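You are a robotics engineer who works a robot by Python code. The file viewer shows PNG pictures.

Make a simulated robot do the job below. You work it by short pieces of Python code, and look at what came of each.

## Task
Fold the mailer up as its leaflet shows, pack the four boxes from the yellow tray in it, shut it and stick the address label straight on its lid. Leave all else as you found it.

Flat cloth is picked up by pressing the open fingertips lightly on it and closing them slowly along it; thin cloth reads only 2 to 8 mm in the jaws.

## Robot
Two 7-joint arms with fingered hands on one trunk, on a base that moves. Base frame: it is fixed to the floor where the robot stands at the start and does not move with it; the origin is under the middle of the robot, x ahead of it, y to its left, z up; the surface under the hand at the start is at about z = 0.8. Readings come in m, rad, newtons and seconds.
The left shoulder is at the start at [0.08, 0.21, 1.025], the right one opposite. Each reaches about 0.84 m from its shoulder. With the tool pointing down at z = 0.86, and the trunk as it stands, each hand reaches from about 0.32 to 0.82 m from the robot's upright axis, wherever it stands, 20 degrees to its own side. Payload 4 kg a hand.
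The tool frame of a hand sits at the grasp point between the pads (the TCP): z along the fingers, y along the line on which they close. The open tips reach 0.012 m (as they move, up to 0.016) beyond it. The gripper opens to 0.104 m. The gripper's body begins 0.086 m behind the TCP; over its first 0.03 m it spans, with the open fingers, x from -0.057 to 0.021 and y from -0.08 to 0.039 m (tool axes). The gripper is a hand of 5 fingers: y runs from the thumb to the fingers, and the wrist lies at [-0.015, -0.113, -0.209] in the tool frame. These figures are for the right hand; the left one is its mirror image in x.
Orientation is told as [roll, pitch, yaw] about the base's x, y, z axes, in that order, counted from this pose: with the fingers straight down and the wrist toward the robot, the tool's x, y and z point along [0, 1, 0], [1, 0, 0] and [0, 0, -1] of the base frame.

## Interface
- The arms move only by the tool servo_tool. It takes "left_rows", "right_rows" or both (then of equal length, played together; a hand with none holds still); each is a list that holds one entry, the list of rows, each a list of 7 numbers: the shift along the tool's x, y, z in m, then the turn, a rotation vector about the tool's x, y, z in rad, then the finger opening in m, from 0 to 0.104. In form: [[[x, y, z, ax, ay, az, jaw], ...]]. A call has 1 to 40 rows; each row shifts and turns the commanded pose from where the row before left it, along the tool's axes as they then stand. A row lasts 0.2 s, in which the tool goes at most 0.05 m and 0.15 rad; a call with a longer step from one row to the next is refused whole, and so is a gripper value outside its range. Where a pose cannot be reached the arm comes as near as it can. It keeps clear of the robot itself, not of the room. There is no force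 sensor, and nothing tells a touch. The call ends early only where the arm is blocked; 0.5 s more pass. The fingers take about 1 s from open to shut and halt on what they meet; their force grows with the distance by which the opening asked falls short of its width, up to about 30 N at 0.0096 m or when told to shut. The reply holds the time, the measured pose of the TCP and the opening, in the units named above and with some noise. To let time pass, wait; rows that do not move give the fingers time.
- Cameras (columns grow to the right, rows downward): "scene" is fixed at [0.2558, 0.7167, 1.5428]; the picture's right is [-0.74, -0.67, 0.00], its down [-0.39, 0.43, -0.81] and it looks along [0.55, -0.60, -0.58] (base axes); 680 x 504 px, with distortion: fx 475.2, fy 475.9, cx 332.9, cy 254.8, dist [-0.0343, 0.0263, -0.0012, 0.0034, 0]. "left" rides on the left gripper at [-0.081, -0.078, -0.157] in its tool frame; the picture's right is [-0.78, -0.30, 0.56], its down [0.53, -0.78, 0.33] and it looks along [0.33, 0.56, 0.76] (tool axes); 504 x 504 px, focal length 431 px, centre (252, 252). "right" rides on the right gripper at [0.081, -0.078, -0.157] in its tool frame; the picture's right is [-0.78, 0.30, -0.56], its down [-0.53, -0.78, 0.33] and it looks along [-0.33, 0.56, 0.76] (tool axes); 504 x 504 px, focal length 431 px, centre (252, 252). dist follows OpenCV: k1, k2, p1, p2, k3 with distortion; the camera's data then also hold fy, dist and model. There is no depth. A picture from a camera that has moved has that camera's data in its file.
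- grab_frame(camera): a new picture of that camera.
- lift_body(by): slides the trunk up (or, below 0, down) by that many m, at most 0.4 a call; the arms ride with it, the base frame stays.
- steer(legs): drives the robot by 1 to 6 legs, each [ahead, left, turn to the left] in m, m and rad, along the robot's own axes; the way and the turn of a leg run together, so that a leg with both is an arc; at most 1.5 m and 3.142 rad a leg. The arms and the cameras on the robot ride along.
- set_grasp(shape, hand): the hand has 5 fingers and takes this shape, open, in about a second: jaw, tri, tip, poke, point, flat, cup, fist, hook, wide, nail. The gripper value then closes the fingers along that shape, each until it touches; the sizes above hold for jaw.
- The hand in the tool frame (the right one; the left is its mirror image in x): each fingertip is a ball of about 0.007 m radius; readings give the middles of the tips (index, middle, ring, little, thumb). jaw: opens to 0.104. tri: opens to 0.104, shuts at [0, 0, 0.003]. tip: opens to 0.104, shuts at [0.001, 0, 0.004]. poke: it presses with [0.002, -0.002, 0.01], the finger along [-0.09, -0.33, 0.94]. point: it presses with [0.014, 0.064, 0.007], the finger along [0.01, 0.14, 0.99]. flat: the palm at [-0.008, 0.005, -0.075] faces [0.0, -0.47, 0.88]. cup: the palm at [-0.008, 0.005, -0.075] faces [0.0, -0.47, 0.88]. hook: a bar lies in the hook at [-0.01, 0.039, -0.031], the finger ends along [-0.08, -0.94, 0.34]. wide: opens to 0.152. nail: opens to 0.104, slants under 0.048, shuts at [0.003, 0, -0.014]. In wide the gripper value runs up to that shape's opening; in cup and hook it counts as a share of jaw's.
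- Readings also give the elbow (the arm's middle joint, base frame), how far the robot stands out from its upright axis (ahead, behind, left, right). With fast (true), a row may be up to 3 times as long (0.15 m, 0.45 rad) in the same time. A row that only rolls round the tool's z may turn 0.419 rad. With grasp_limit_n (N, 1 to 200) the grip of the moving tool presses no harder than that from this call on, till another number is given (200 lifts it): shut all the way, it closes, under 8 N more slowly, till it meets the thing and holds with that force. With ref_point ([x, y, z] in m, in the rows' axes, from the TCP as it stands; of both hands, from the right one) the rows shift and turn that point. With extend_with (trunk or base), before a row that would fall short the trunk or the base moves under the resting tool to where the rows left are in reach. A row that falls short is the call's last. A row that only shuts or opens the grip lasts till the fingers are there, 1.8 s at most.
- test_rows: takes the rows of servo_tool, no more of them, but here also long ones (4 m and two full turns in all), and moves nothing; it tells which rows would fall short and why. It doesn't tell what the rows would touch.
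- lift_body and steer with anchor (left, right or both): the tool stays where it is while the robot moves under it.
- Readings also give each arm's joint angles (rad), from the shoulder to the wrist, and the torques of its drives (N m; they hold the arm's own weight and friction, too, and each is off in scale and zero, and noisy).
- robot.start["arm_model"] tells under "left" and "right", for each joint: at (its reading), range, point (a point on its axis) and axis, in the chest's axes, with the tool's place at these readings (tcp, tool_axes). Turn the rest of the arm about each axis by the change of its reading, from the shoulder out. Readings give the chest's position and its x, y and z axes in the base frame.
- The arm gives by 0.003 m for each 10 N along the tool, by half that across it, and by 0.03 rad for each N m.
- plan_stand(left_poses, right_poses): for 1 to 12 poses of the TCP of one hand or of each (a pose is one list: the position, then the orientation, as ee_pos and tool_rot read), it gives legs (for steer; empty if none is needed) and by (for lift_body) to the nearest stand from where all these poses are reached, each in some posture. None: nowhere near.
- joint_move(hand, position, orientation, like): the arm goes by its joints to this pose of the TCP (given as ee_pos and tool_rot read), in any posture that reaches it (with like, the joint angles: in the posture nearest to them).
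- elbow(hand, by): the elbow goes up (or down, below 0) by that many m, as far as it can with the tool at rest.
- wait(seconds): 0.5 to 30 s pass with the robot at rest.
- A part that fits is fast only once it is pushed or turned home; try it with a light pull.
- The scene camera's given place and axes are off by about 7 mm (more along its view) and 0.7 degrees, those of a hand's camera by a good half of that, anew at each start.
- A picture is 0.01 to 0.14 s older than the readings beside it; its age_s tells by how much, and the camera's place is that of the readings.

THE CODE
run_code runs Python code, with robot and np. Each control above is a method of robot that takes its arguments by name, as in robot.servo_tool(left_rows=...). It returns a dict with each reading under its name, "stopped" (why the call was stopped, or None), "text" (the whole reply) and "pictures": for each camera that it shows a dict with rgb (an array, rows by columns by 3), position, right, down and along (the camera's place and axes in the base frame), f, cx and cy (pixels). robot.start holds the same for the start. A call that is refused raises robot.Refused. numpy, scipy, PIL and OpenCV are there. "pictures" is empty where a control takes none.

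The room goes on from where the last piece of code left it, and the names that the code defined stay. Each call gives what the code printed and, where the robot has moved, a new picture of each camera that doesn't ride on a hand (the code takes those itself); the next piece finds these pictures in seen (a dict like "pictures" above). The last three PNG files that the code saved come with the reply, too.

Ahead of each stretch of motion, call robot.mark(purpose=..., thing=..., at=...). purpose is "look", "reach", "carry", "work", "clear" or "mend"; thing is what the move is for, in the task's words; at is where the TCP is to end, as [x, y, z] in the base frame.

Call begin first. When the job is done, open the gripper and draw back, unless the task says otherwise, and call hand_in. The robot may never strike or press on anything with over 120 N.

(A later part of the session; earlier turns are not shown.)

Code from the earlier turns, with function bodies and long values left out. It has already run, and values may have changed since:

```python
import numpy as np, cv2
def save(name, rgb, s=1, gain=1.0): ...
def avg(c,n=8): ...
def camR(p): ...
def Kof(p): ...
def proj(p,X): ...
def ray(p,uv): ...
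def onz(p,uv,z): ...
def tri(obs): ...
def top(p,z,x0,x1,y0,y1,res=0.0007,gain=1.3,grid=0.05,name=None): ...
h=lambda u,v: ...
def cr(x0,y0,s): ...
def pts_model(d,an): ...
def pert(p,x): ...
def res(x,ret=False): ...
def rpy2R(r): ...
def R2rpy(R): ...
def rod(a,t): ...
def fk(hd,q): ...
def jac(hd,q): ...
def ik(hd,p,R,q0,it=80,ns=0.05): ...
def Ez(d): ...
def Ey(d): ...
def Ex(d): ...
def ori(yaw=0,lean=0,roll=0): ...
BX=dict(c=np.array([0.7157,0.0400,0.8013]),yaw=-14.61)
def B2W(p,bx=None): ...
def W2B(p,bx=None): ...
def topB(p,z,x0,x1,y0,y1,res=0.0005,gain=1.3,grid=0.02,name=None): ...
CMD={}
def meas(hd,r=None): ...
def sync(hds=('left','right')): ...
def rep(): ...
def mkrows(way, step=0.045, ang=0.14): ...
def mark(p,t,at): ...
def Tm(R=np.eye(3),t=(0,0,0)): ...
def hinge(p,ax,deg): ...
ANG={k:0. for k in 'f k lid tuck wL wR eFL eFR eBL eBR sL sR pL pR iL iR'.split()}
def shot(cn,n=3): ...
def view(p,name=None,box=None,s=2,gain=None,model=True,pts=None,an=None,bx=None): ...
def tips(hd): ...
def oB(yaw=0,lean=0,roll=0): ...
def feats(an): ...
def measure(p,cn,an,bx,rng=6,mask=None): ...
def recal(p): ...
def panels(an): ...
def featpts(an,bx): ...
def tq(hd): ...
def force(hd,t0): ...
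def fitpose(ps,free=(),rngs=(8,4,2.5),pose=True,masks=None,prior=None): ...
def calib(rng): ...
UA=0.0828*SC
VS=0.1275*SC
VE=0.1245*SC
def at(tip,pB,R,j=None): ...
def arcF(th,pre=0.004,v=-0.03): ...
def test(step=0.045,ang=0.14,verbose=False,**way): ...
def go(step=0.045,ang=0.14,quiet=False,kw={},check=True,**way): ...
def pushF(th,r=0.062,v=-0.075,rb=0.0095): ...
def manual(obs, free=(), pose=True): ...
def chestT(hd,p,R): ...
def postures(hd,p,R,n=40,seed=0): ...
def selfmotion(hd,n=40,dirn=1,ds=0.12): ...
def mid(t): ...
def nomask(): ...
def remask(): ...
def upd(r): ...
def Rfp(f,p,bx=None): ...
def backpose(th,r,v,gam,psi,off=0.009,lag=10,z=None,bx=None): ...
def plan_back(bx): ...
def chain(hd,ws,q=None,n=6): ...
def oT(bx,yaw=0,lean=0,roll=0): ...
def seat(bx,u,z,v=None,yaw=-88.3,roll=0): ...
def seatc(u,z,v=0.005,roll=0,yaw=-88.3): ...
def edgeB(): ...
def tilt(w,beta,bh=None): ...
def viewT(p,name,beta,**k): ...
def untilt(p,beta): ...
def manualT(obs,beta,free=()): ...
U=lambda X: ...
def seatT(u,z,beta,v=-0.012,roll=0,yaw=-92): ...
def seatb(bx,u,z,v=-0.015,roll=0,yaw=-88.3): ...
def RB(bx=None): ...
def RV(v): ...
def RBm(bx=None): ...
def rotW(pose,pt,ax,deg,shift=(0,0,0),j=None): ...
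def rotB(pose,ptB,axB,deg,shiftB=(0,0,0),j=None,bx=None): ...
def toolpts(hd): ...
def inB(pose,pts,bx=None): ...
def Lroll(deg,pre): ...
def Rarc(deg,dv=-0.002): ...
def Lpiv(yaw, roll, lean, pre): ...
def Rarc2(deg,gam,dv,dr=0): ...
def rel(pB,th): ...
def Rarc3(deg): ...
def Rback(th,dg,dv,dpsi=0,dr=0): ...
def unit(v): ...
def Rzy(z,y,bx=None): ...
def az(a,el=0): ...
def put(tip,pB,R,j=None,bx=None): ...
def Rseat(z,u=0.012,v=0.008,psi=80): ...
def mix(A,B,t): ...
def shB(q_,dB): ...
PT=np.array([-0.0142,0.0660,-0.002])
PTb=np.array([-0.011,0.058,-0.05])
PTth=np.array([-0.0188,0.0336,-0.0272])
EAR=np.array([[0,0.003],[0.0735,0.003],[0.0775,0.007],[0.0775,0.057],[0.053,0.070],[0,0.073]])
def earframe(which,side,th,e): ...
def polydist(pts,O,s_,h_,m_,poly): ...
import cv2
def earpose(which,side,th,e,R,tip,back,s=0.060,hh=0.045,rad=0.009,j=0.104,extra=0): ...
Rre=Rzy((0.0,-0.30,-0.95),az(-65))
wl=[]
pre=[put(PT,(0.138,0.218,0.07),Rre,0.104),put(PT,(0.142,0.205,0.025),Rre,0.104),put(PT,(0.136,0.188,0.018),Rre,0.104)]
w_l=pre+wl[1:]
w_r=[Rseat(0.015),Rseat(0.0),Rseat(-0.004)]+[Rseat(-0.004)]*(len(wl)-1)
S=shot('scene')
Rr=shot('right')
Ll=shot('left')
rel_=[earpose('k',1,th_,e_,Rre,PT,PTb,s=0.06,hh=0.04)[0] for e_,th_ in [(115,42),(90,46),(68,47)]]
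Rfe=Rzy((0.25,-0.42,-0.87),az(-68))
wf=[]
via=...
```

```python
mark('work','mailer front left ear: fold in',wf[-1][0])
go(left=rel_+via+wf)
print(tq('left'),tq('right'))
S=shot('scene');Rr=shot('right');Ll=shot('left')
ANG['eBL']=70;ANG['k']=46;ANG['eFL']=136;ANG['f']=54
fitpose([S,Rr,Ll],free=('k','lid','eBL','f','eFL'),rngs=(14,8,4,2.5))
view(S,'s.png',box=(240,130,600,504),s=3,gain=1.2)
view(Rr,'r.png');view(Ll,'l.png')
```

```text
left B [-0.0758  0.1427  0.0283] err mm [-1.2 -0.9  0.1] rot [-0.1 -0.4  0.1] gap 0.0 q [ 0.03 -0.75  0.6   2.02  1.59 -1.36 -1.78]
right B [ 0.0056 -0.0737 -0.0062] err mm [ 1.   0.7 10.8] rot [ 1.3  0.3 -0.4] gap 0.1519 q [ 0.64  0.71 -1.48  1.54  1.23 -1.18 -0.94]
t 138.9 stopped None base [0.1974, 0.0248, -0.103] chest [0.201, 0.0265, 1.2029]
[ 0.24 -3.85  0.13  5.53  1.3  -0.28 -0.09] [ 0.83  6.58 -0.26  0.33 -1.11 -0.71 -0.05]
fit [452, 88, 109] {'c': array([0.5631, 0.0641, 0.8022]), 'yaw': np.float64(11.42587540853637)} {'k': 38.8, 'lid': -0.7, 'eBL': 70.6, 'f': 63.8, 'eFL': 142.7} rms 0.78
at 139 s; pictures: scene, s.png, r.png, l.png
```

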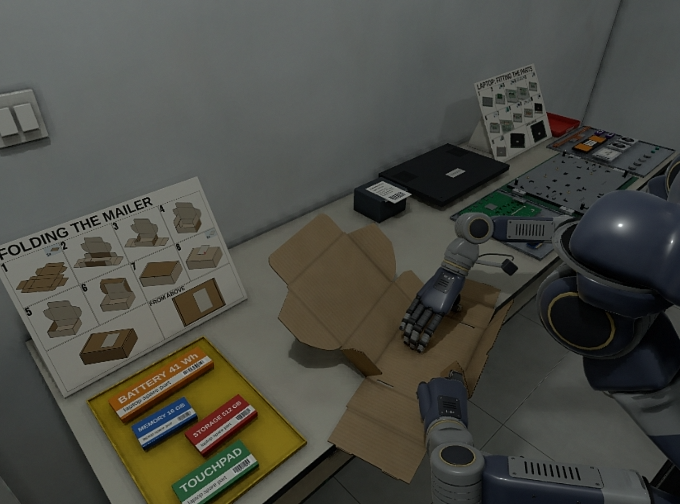

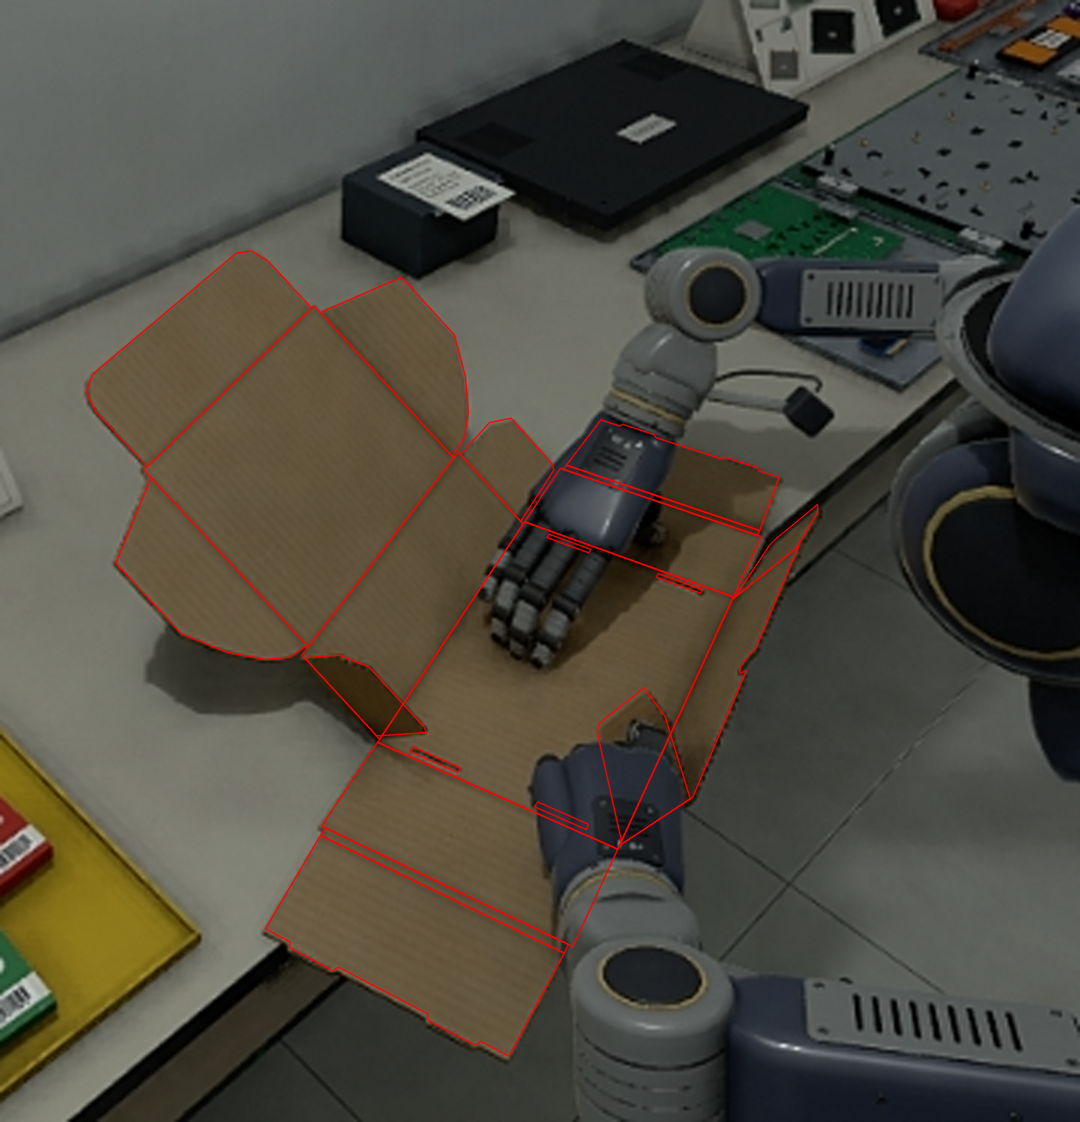

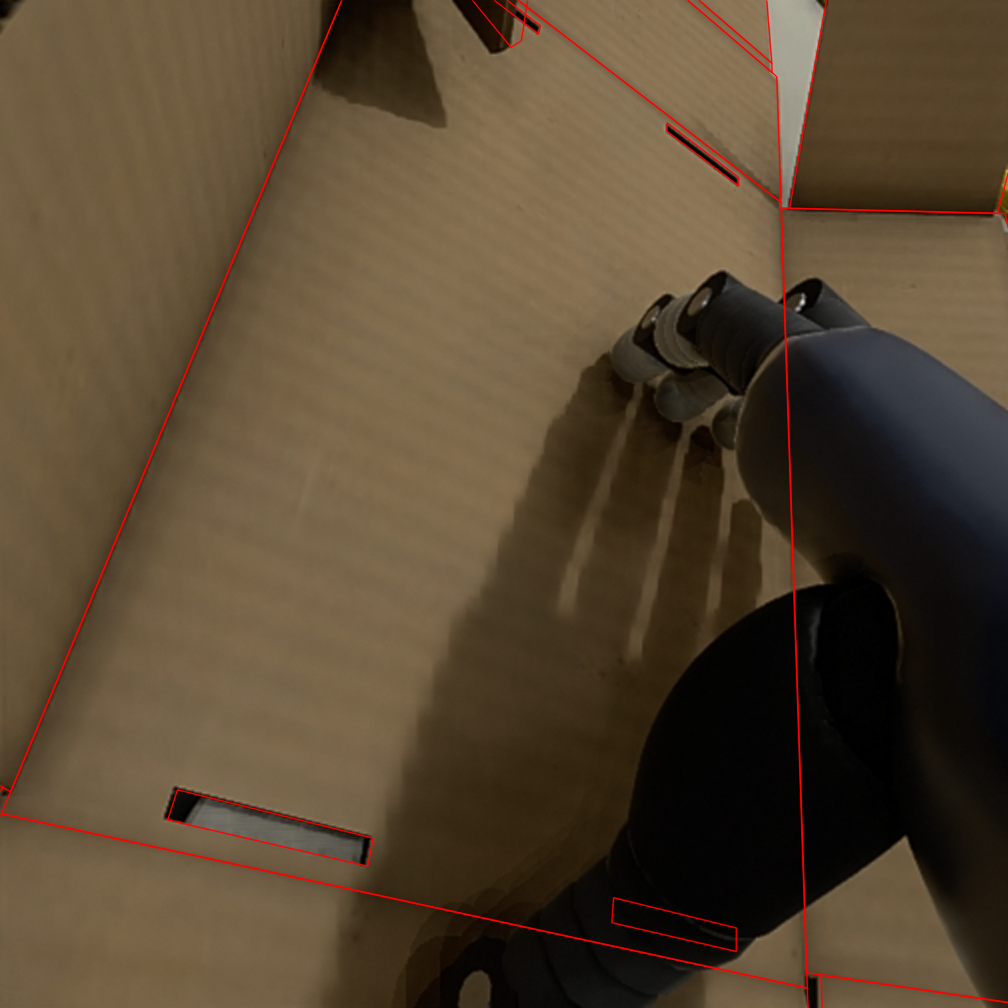

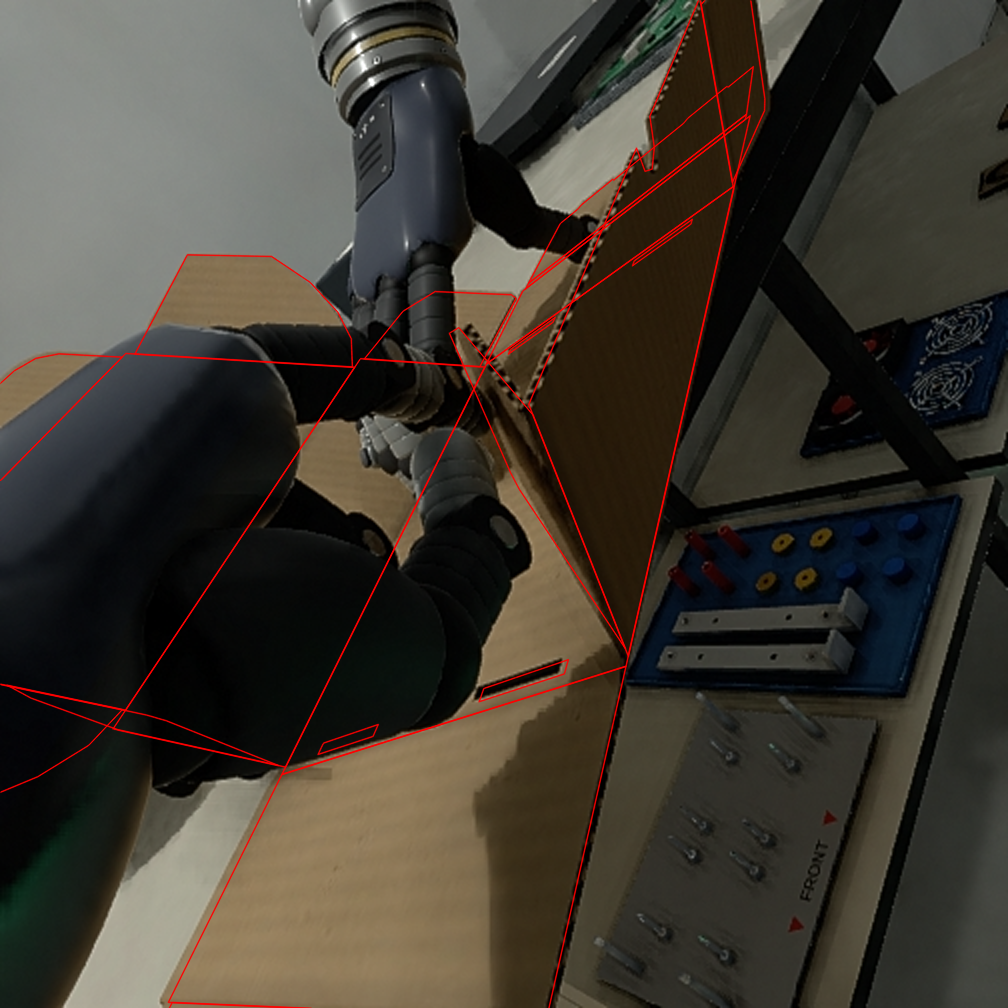

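```python
relf=[earpose('f',1,th_,e_,Rfe,PT,PTb,s=0.06,hh=0.04)[0] for e_,th_ in [(118,60),(92,62),(68,63)]]
Rsd=Rzy((0.58,-0.75,-0.31),(0.5,0.1,0.85))
def sidept(side,be,r,off,u=0):
    b_=np.radians(be)
    return np.array([u,side*(VS+r*np.cos(b_)+off*np.sin(b_)),r*np.sin(b_)-off*np.cos(b_)])
via=[put(PT,(-0.075,0.19,0.07),Rfe,0.104),put(PT,(-0.125,0.22,0.045),mix((np.zeros(3),Rfe,0),(np.zeros(3),Rsd,0),0.5)[1],0.104),put(PT,(-0.115,0.225,-0.012),Rsd,0.104),put(PT,(-0.085,0.205,-0.02),Rsd,0.104),put(PT,(-0.055,0.184,-0.02),Rsd,0.104)]
arc=[put(PT,sidept(1,b_,0.058,o_,-0.055),Rsd,0.104) for b_,o_ in [(12,0.013),(28,0.0095),(44,0.0095),(60,0.0095),(76,0.0095),(92,0.009),(103,0.008),(111,0.007)]]
for q_ in via+arc: print(np.round(inB(q_,[PT,PTb,PTth,[0.009,0.055,-0.045],[0.015,-0.113,-0.209],[-0.081,-0.078,-0.157]]),3).tolist())
print(test(left=relf+via+arc,verbose=True))
```

```text
[[-0.075, 0.19, 0.07], [-0.086, 0.218, 0.108], [-0.095, 0.226, 0.076], [-0.067, 0.226, 0.104], [-0.15, 0.436, 0.167], [-0.216, 0.35, 0.13]]
[[-0.125, 0.22, 0.045], [-0.145, 0.258, 0.069], [-0.154, 0.249, 0.037], [-0.129, 0.268, 0.06], [-0.267, 0.456, 0.034], [-0.306, 0.348, 0.042]]
[[-0.115, 0.225, -0.012], [-0.145, 0.263, -0.005], [-0.15, 0.239, -0.029], [-0.132, 0.272, -0.018], [-0.313, 0.388, -0.111], [-0.323, 0.288, -0.056]]
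[[-0.085, 0.205, -0.02], [-0.115, 0.243, -0.013], [-0.12, 0.219, -0.037], [-0.102, 0.252, -0.026], [-0.283, 0.368, -0.119], [-0.293, 0.268, -0.064]]
[[-0.055, 0.184, -0.02], [-0.085, 0.222, -0.013], [-0.09, 0.198, -0.037], [-0.072, 0.231, -0.026], [-0.253, 0.347, -0.119], [-0.263, 0.247, -0.064]]
[[-0.055, 0.185, -0.001], [-0.085, 0.223, 0.006], [-0.09, 0.199, -0.018], [-0.072, 0.232, -0.007], [-0.253, 0.349, -0.1], [-0.263, 0.249, -0.045]]
[[-0.055, 0.182, 0.019], [-0.085, 0.219, 0.026], [-0.09, 0.195, 0.001], [-0.072, 0.228, 0.013], [-0.253, 0.345, -0.081], [-0.263, 0.245, -0.025]]
[[-0.055, 0.174, 0.033], [-0.085, 0.212, 0.04], [-0.09, 0.188, 0.016], [-0.072, 0.221, 0.027], [-0.253, 0.337, -0.066], [-0.263, 0.238, -0.011]]
[[-0.055, 0.163, 0.045], [-0.085, 0.201, 0.052], [-0.09, 0.177, 0.028], [-0.072, 0.21, 0.039], [-0.253, 0.326, -0.054], [-0.263, 0.227, 0.002]]
[[-0.055, 0.149, 0.054], [-0.085, 0.187, 0.061], [-0.09, 0.163, 0.037], [-0.072, 0.196, 0.048], [-0.253, 0.312, -0.045], [-0.263, 0.213, 0.01]]
[[-0.055, 0.133, 0.058], [-0.085, 0.17, 0.065], [-0.09, 0.147, 0.041], [-0.072, 0.18, 0.052], [-0.253, 0.296, -0.041], [-0.263, 0.196, 0.014]]
[[-0.055, 0.121, 0.058], [-0.085, 0.158, 0.065], [-0.09, 0.134, 0.041], [-0.072, 0.167, 0.052], [-0.253, 0.284, -0.041], [-0.263, 0.184, 0.014]]
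[[-0.055, 0.112, 0.057], [-0.085, 0.149, 0.063], [-0.09, 0.125, 0.039], [-0.072, 0.158, 0.051], [-0.253, 0.275, -0.043], [-0.263, 0.175, 0.013]]
22 rows: every row is in reach
True
at 139 s; pictures: scene
```

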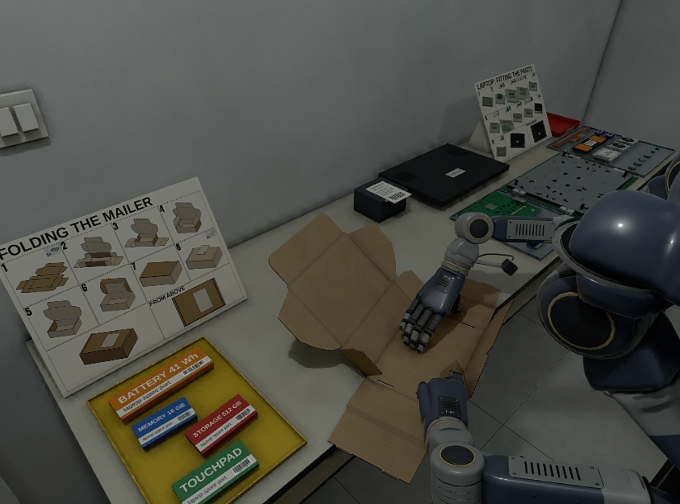

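```python
via=via[:3]+[put(PT,(-0.08,0.205,-0.022),Rsd,0.104),put(PT,(-0.042,0.184,-0.022),Rsd,0.104)]
arc=[put(PT,sidept(1,b_,0.058,o_,-0.04),Rsd,0.104) for b_,o_ in [(12,0.013),(28,0.0095),(44,0.0095),(60,0.0095),(76,0.0095),(92,0.009),(103,0.008),(111,0.007)]]
mark('work','mailer left side wall: raise and crease',arc[-1][0])
go(left=relf+via+arc)
print(tq('left'),tq('right'))
S=shot('scene');Rr=shot('right');Ll=shot('left')
ANG['eBL']=112;ANG['eFL']=125;ANG['f']=60;ANG['sL']=108
fitpose([S,Rr],free=('k','lid','sL','f'),rngs=(14,8,4,2.5))
view(S,'s.png',box=(240,130,600,504),s=3,gain=1.2)
view(Rr,'r.png');view(Ll,'l.png')
```

```text
left B [-0.066   0.1176 -0.0045] err mm [-0.7  2.5  1.3] rot [-0.8 -0.6  0.5] gap 0.0 q [ 0.3  -0.68  0.23  1.32  2.44 -1.46 -2.12]
right B [ 0.0057 -0.0734 -0.0058] err mm [ 1.3  0.9 11.2] rot [ 1.4 -0.1 -0.4] gap 0.1519 q [ 0.64  0.71 -1.48  1.55  1.23 -1.18 -0.94]
t 143.8 stopped None base [0.1973, 0.0249, -0.103] chest [0.2007, 0.0272, 1.2028]
[-0.42 -3.79 -2.62  4.97 -0.47 -1.31 -0.21] [-0.3   6.43 -0.44  0.41 -0.65 -0.75  0.08]
fit [407, 86] {'c': array([0.5632, 0.0609, 0.8022]), 'yaw': np.float64(11.851788627279893)} {'k': 38.4, 'lid': -0.9, 'sL': 101.8, 'f': 59.4} rms 0.73
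at 144 s; pictures: scene, s.png, r.png, l.png
```

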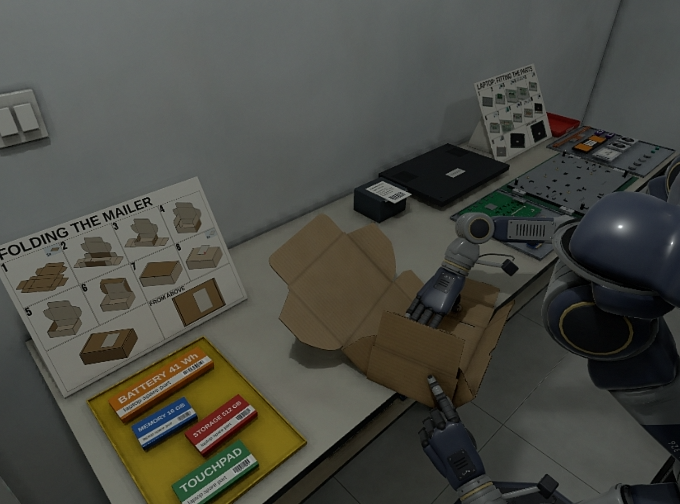

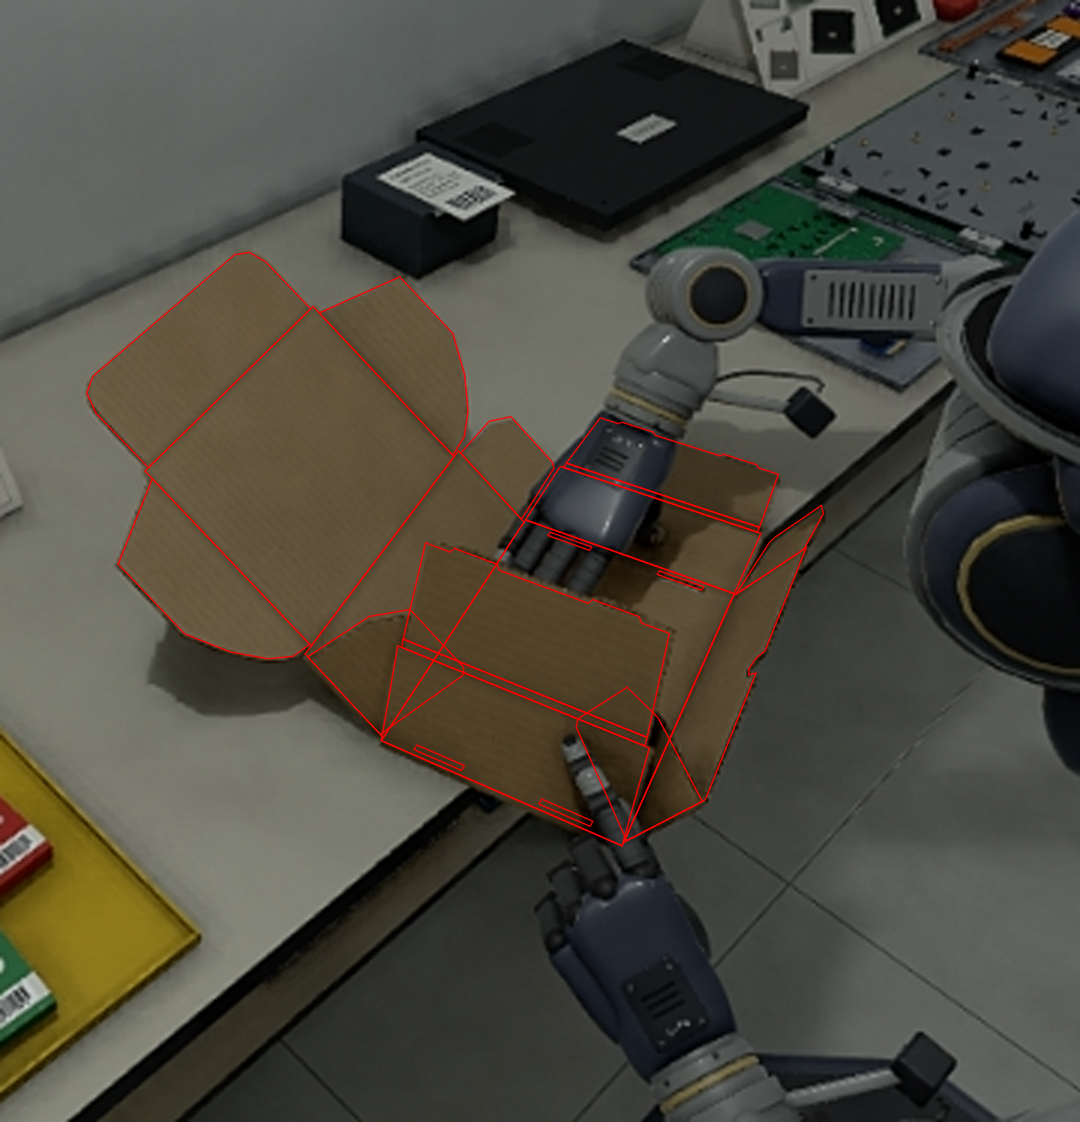

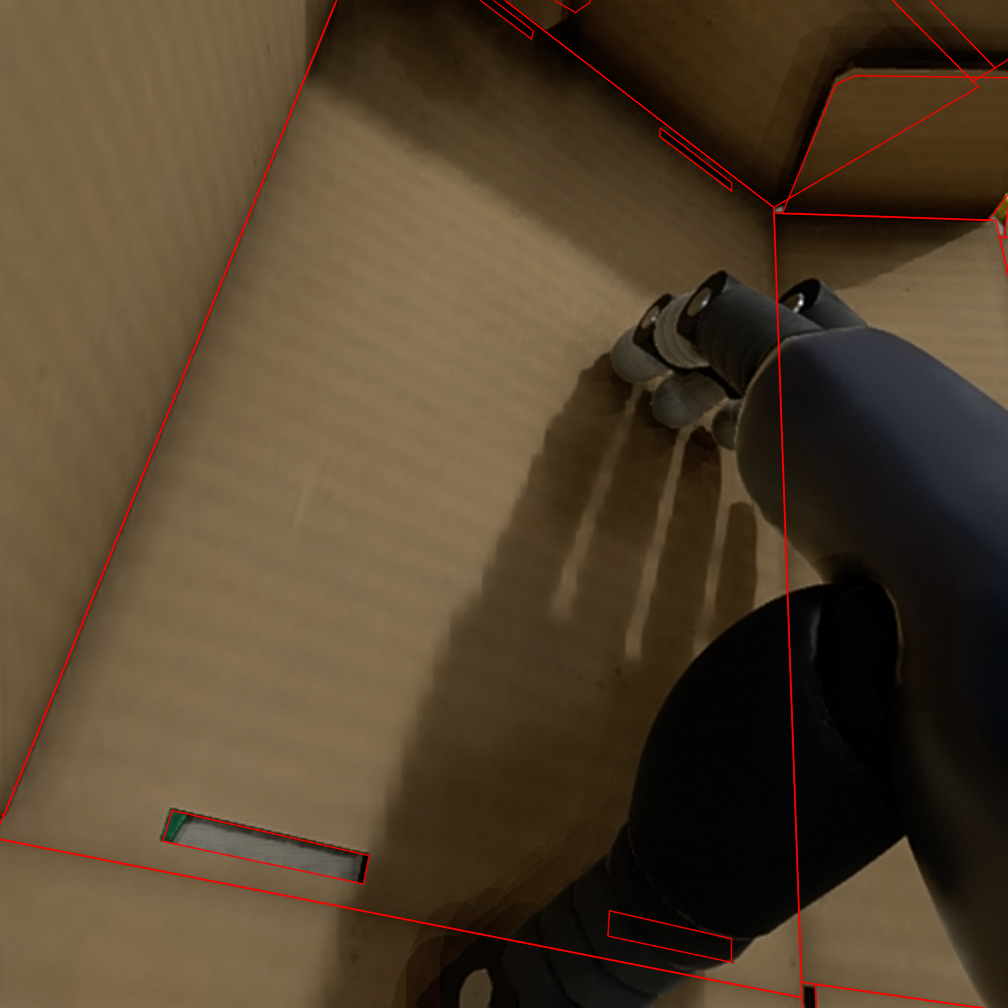

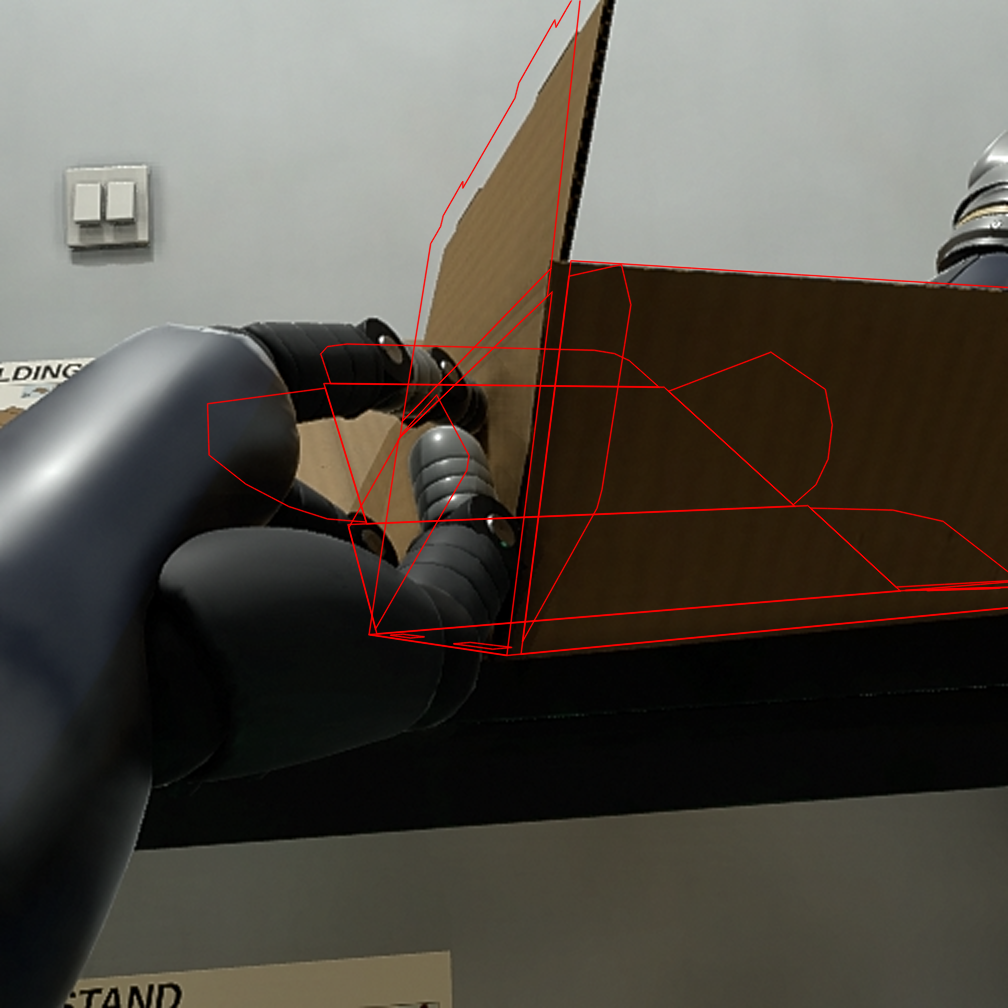

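```python
back=[put(PT,sidept(1,b_,0.058,0.009,-0.04),Rsd,0.104) for b_ in (96,80,64,50)]
Rps=Rzy((0.6,-0.48,-0.64),(0.6,-0.25,0.75))
Rmid=mix((np.zeros(3),Rsd,0),(np.zeros(3),Rps,0),0.5)[1]
via=[put(PT,(-0.075,0.19,0.028),Rsd,0.104),put(PT,(-0.122,0.155,0.016),Rmid,0.104),put(PT,(-0.118,0.105,0.010),Rps,0.104),put(PT,(-0.102,0.095,0.009),Rps,0.104)]
for q_ in via: print(np.round(inB(q_,[PT,PTb,PTth,[0.009,0.055,-0.045],[0.037,0.04,-0.05],[0.015,-0.113,-0.209],[-0.081,-0.078,-0.157]]),3).tolist())
piv=(-0.01,-0.158,0)
Lc=put(PT,(-0.097,0.095,0.009),Rps,0.104)
Rc=shB((CMD['right'][0],CMD['right'][1],0.152),(0,0,0.005))
co_l=[rotB(Lc,piv,(0,0,1),-18*t_,(0.012*t_,0,0),0.104) for t_ in np.linspace(0,1,7)]
co_r=[rotB(Rc,piv,(0,0,1),-18*t_,(0.012*t_,0,0),0.152) for t_ in np.linspace(0,1,7)]
print(test(left=back+via+co_l,right=[None]*8+co_r,verbose=True))
mark('reach','mailer front wall foot',via[-1][0])
go(left=back+via)
print(tq('left'),tq('right'))
S=shot('scene');Rr=shot('right');Ll=shot('left')
ANG['eBL']=70;ANG['eFL']=72;ANG['sL']=52
fitpose([S,Rr,Ll],free=('k','lid','sL','f','eBL','eFL'),rngs=(14,8,4,2.5))
view(S,'s.png',box=(240,130,600,504),s=3,gain=1.2)
view(Rr,'r.png');view(Ll,'l.png')
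```

```text
[[-0.075, 0.19, 0.028], [-0.105, 0.228, 0.035], [-0.11, 0.204, 0.011], [-0.091, 0.237, 0.022], [-0.085, 0.258, -0.001], [-0.272, 0.355, -0.071], [-0.283, 0.255, -0.016]]
[[-0.122, 0.155, 0.016], [-0.153, 0.189, 0.032], [-0.158, 0.171, 0.003], [-0.141, 0.201, 0.021], [-0.136, 0.227, 0.003], [-0.33, 0.327, -0.038], [-0.334, 0.217, -0.006]]
[[-0.118, 0.105, 0.01], [-0.15, 0.133, 0.034], [-0.155, 0.121, 0.002], [-0.138, 0.148, 0.026], [-0.136, 0.178, 0.014], [-0.335, 0.274, 0.003], [-0.333, 0.16, 0.01]]
[[-0.102, 0.095, 0.009], [-0.134, 0.123, 0.033], [-0.139, 0.111, 0.001], [-0.122, 0.138, 0.025], [-0.12, 0.168, 0.013], [-0.319, 0.264, 0.002], [-0.317, 0.15, 0.009]]
17 rows: every row is in reach
True
left B [-0.1323  0.1229 -0.0439] err mm [1.  0.3 0.2] rot [-0.2 -0.2 -0.1] gap 0.0 q [ 0.3  -0.98  0.17  1.48  2.43 -1.2  -2.56]
right B [ 0.0062 -0.0718 -0.0075] err mm [ 1.7 -0.7  9.5] rot [ 1.  -0.2 -0.3] gap 0.1519 q [ 0.64  0.71 -1.48  1.54  1.23 -1.18 -0.94]
t 147.5 stopped None base [0.1974, 0.0248, -0.103] chest [0.2007, 0.0264, 1.2044]
[ 0.51 -7.05 -0.6   4.54  0.65 -1.08 -0.05] [-0.49  5.97 -0.88  0.15 -0.7  -0.57  0.1 ]
fit [443, 87, 57] {'c': array([0.5625, 0.0611, 0.8022]), 'yaw': np.float64(11.898774472555049)} {'k': 38.2, 'lid': 1.5, 'sL': 48.7, 'f': 59.2, 'eBL': 69.5, 'eFL': 70.9} rms 0.82
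at 148 s; pictures: scene, s.png, r.png, l.png
```

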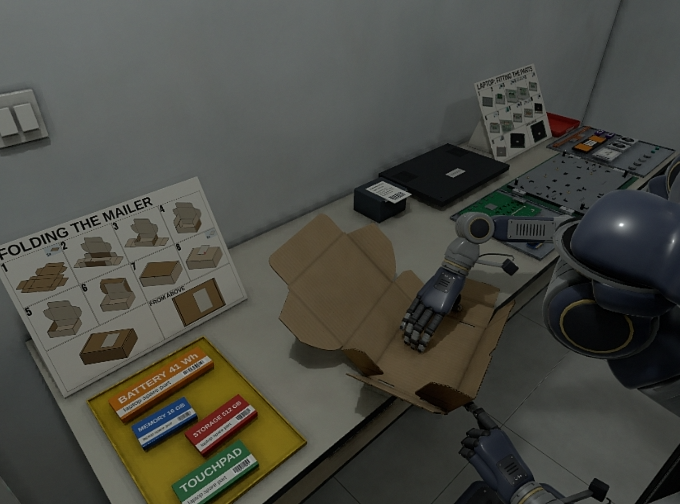

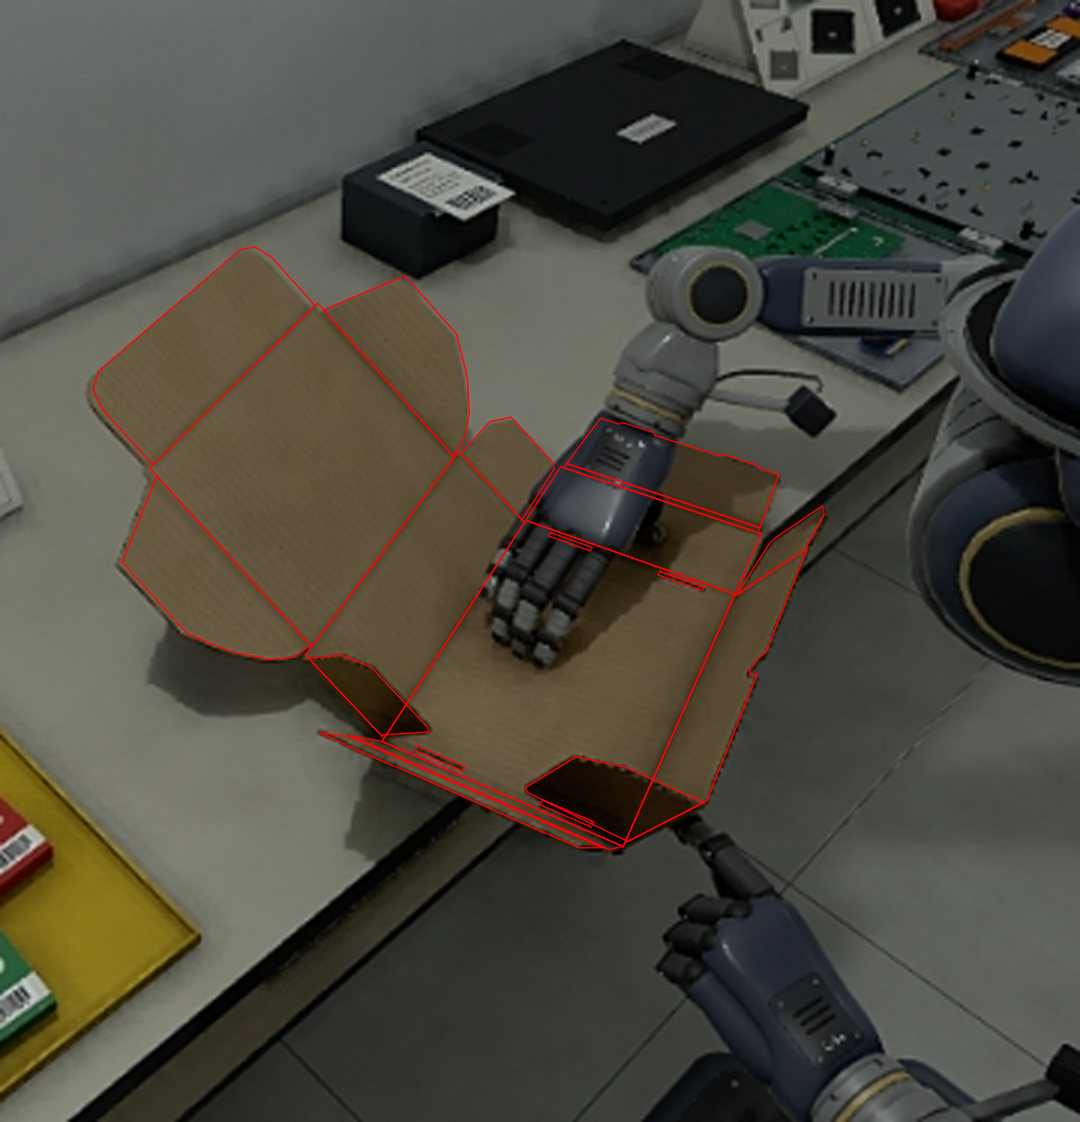

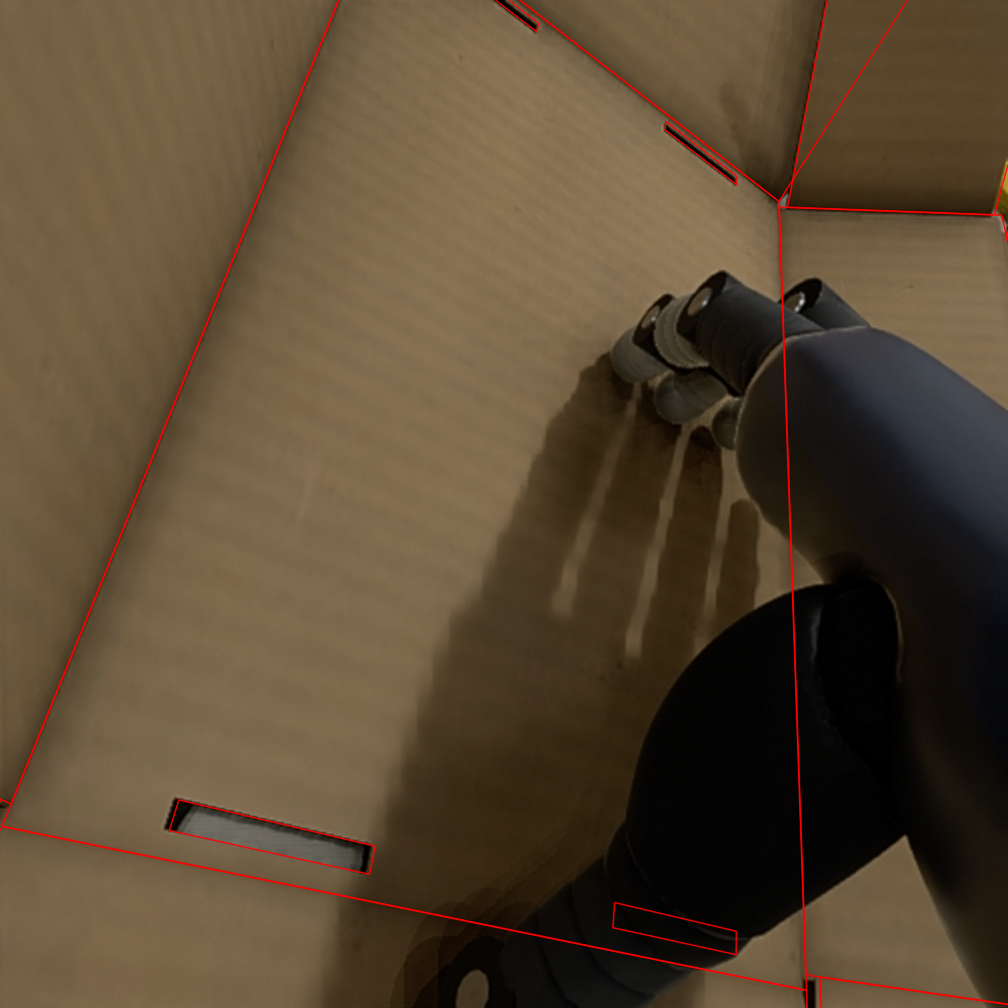

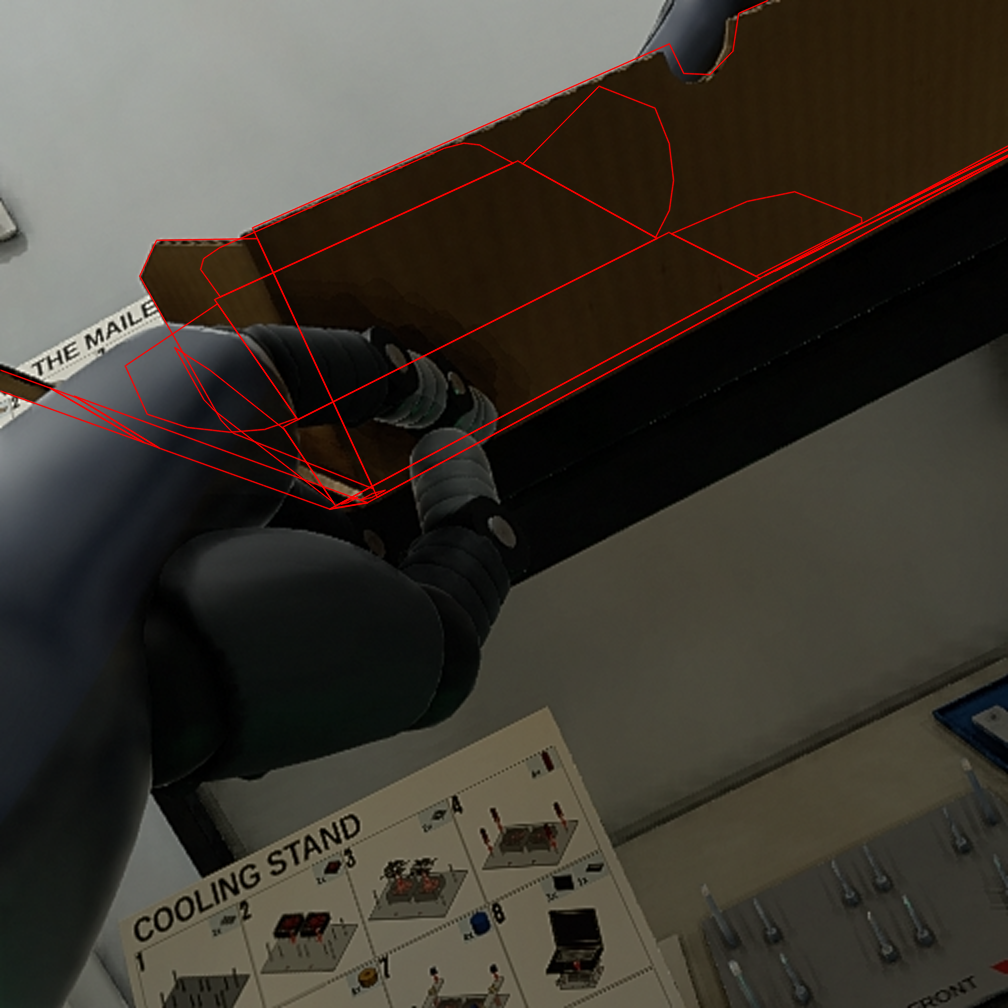

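```python
Lc=(put(PT,(-0.097,0.095,0.009),Rps,0.104))
Rc=shB((CMD['right'][0],CMD['right'][1],0.152),(0,0,0.005))
co_l=[rotB(Lc,piv,(0,0,1),-19*t_,(0.012*t_,0,0),0.104) for t_ in np.linspace(0,1,8)]
co_r=[rotB(Rc,piv,(0,0,1),-19*t_,(0.012*t_,0,0),0.152) for t_ in np.linspace(0,1,8)]
cn=rotB((BX['c'].copy(),np.eye(3),0),piv,(0,0,1),-19,(0.012,0,0))[0]
print(cn,BX['yaw']-19)
mark('mend','mailer: slide it back square onto the table',co_l[-1][0])
go(left=co_l,right=co_r)
print(tq('left'),tq('right'))
BX['c']=cn;BX['yaw']=BX['yaw']-19
S=shot('scene');Rr=shot('right');Ll=shot('left')
view(S,'s0.png',box=(240,130,600,504),s=3,gain=1.2)
fitpose([S,Rr],free=('k','sL','f'),rngs=(14,8,4,2.5))
view(S,'s.png',box=(240,130,600,504),s=3,gain=1.2)
view(Rr,'r.png')
```

```text
[0.6265 0.0624 0.8022] -7.101225527444951
left B [-0.0199  0.147  -0.0441] err mm [-1.4  1.1  0. ] rot [-0.2 -0.3 -0.1] gap 0.0964 q [-0.16 -0.62  0.54  1.44  2.2  -1.18 -2.12]
right B [ 0.0452 -0.0817 -0.0078] err mm [ 0.8 -0.6  4.2] rot [ 1.  -0.1  0. ] gap 0.1518 q [ 0.63  0.67 -1.43  1.55  1.04 -1.08 -0.63]
t 150.4 stopped None base [0.1974, 0.0248, -0.103] chest [0.2015, 0.0267, 1.2036]
[ 1.07 -3.85  0.43  5.83  1.19 -0.73 -0.03] [ 0.86  8.34  1.89  2.16 -0.4  -0.53  0.02]
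fit [401, 82] {'c': array([0.6243, 0.0682, 0.8022]), 'yaw': np.float64(-7.291095350891229)} {'k': 37.7, 'sL': 59.5, 'f': 59.8} rms 0.75
at 150 s; pictures: scene, s0.png, s.png, r.png
```

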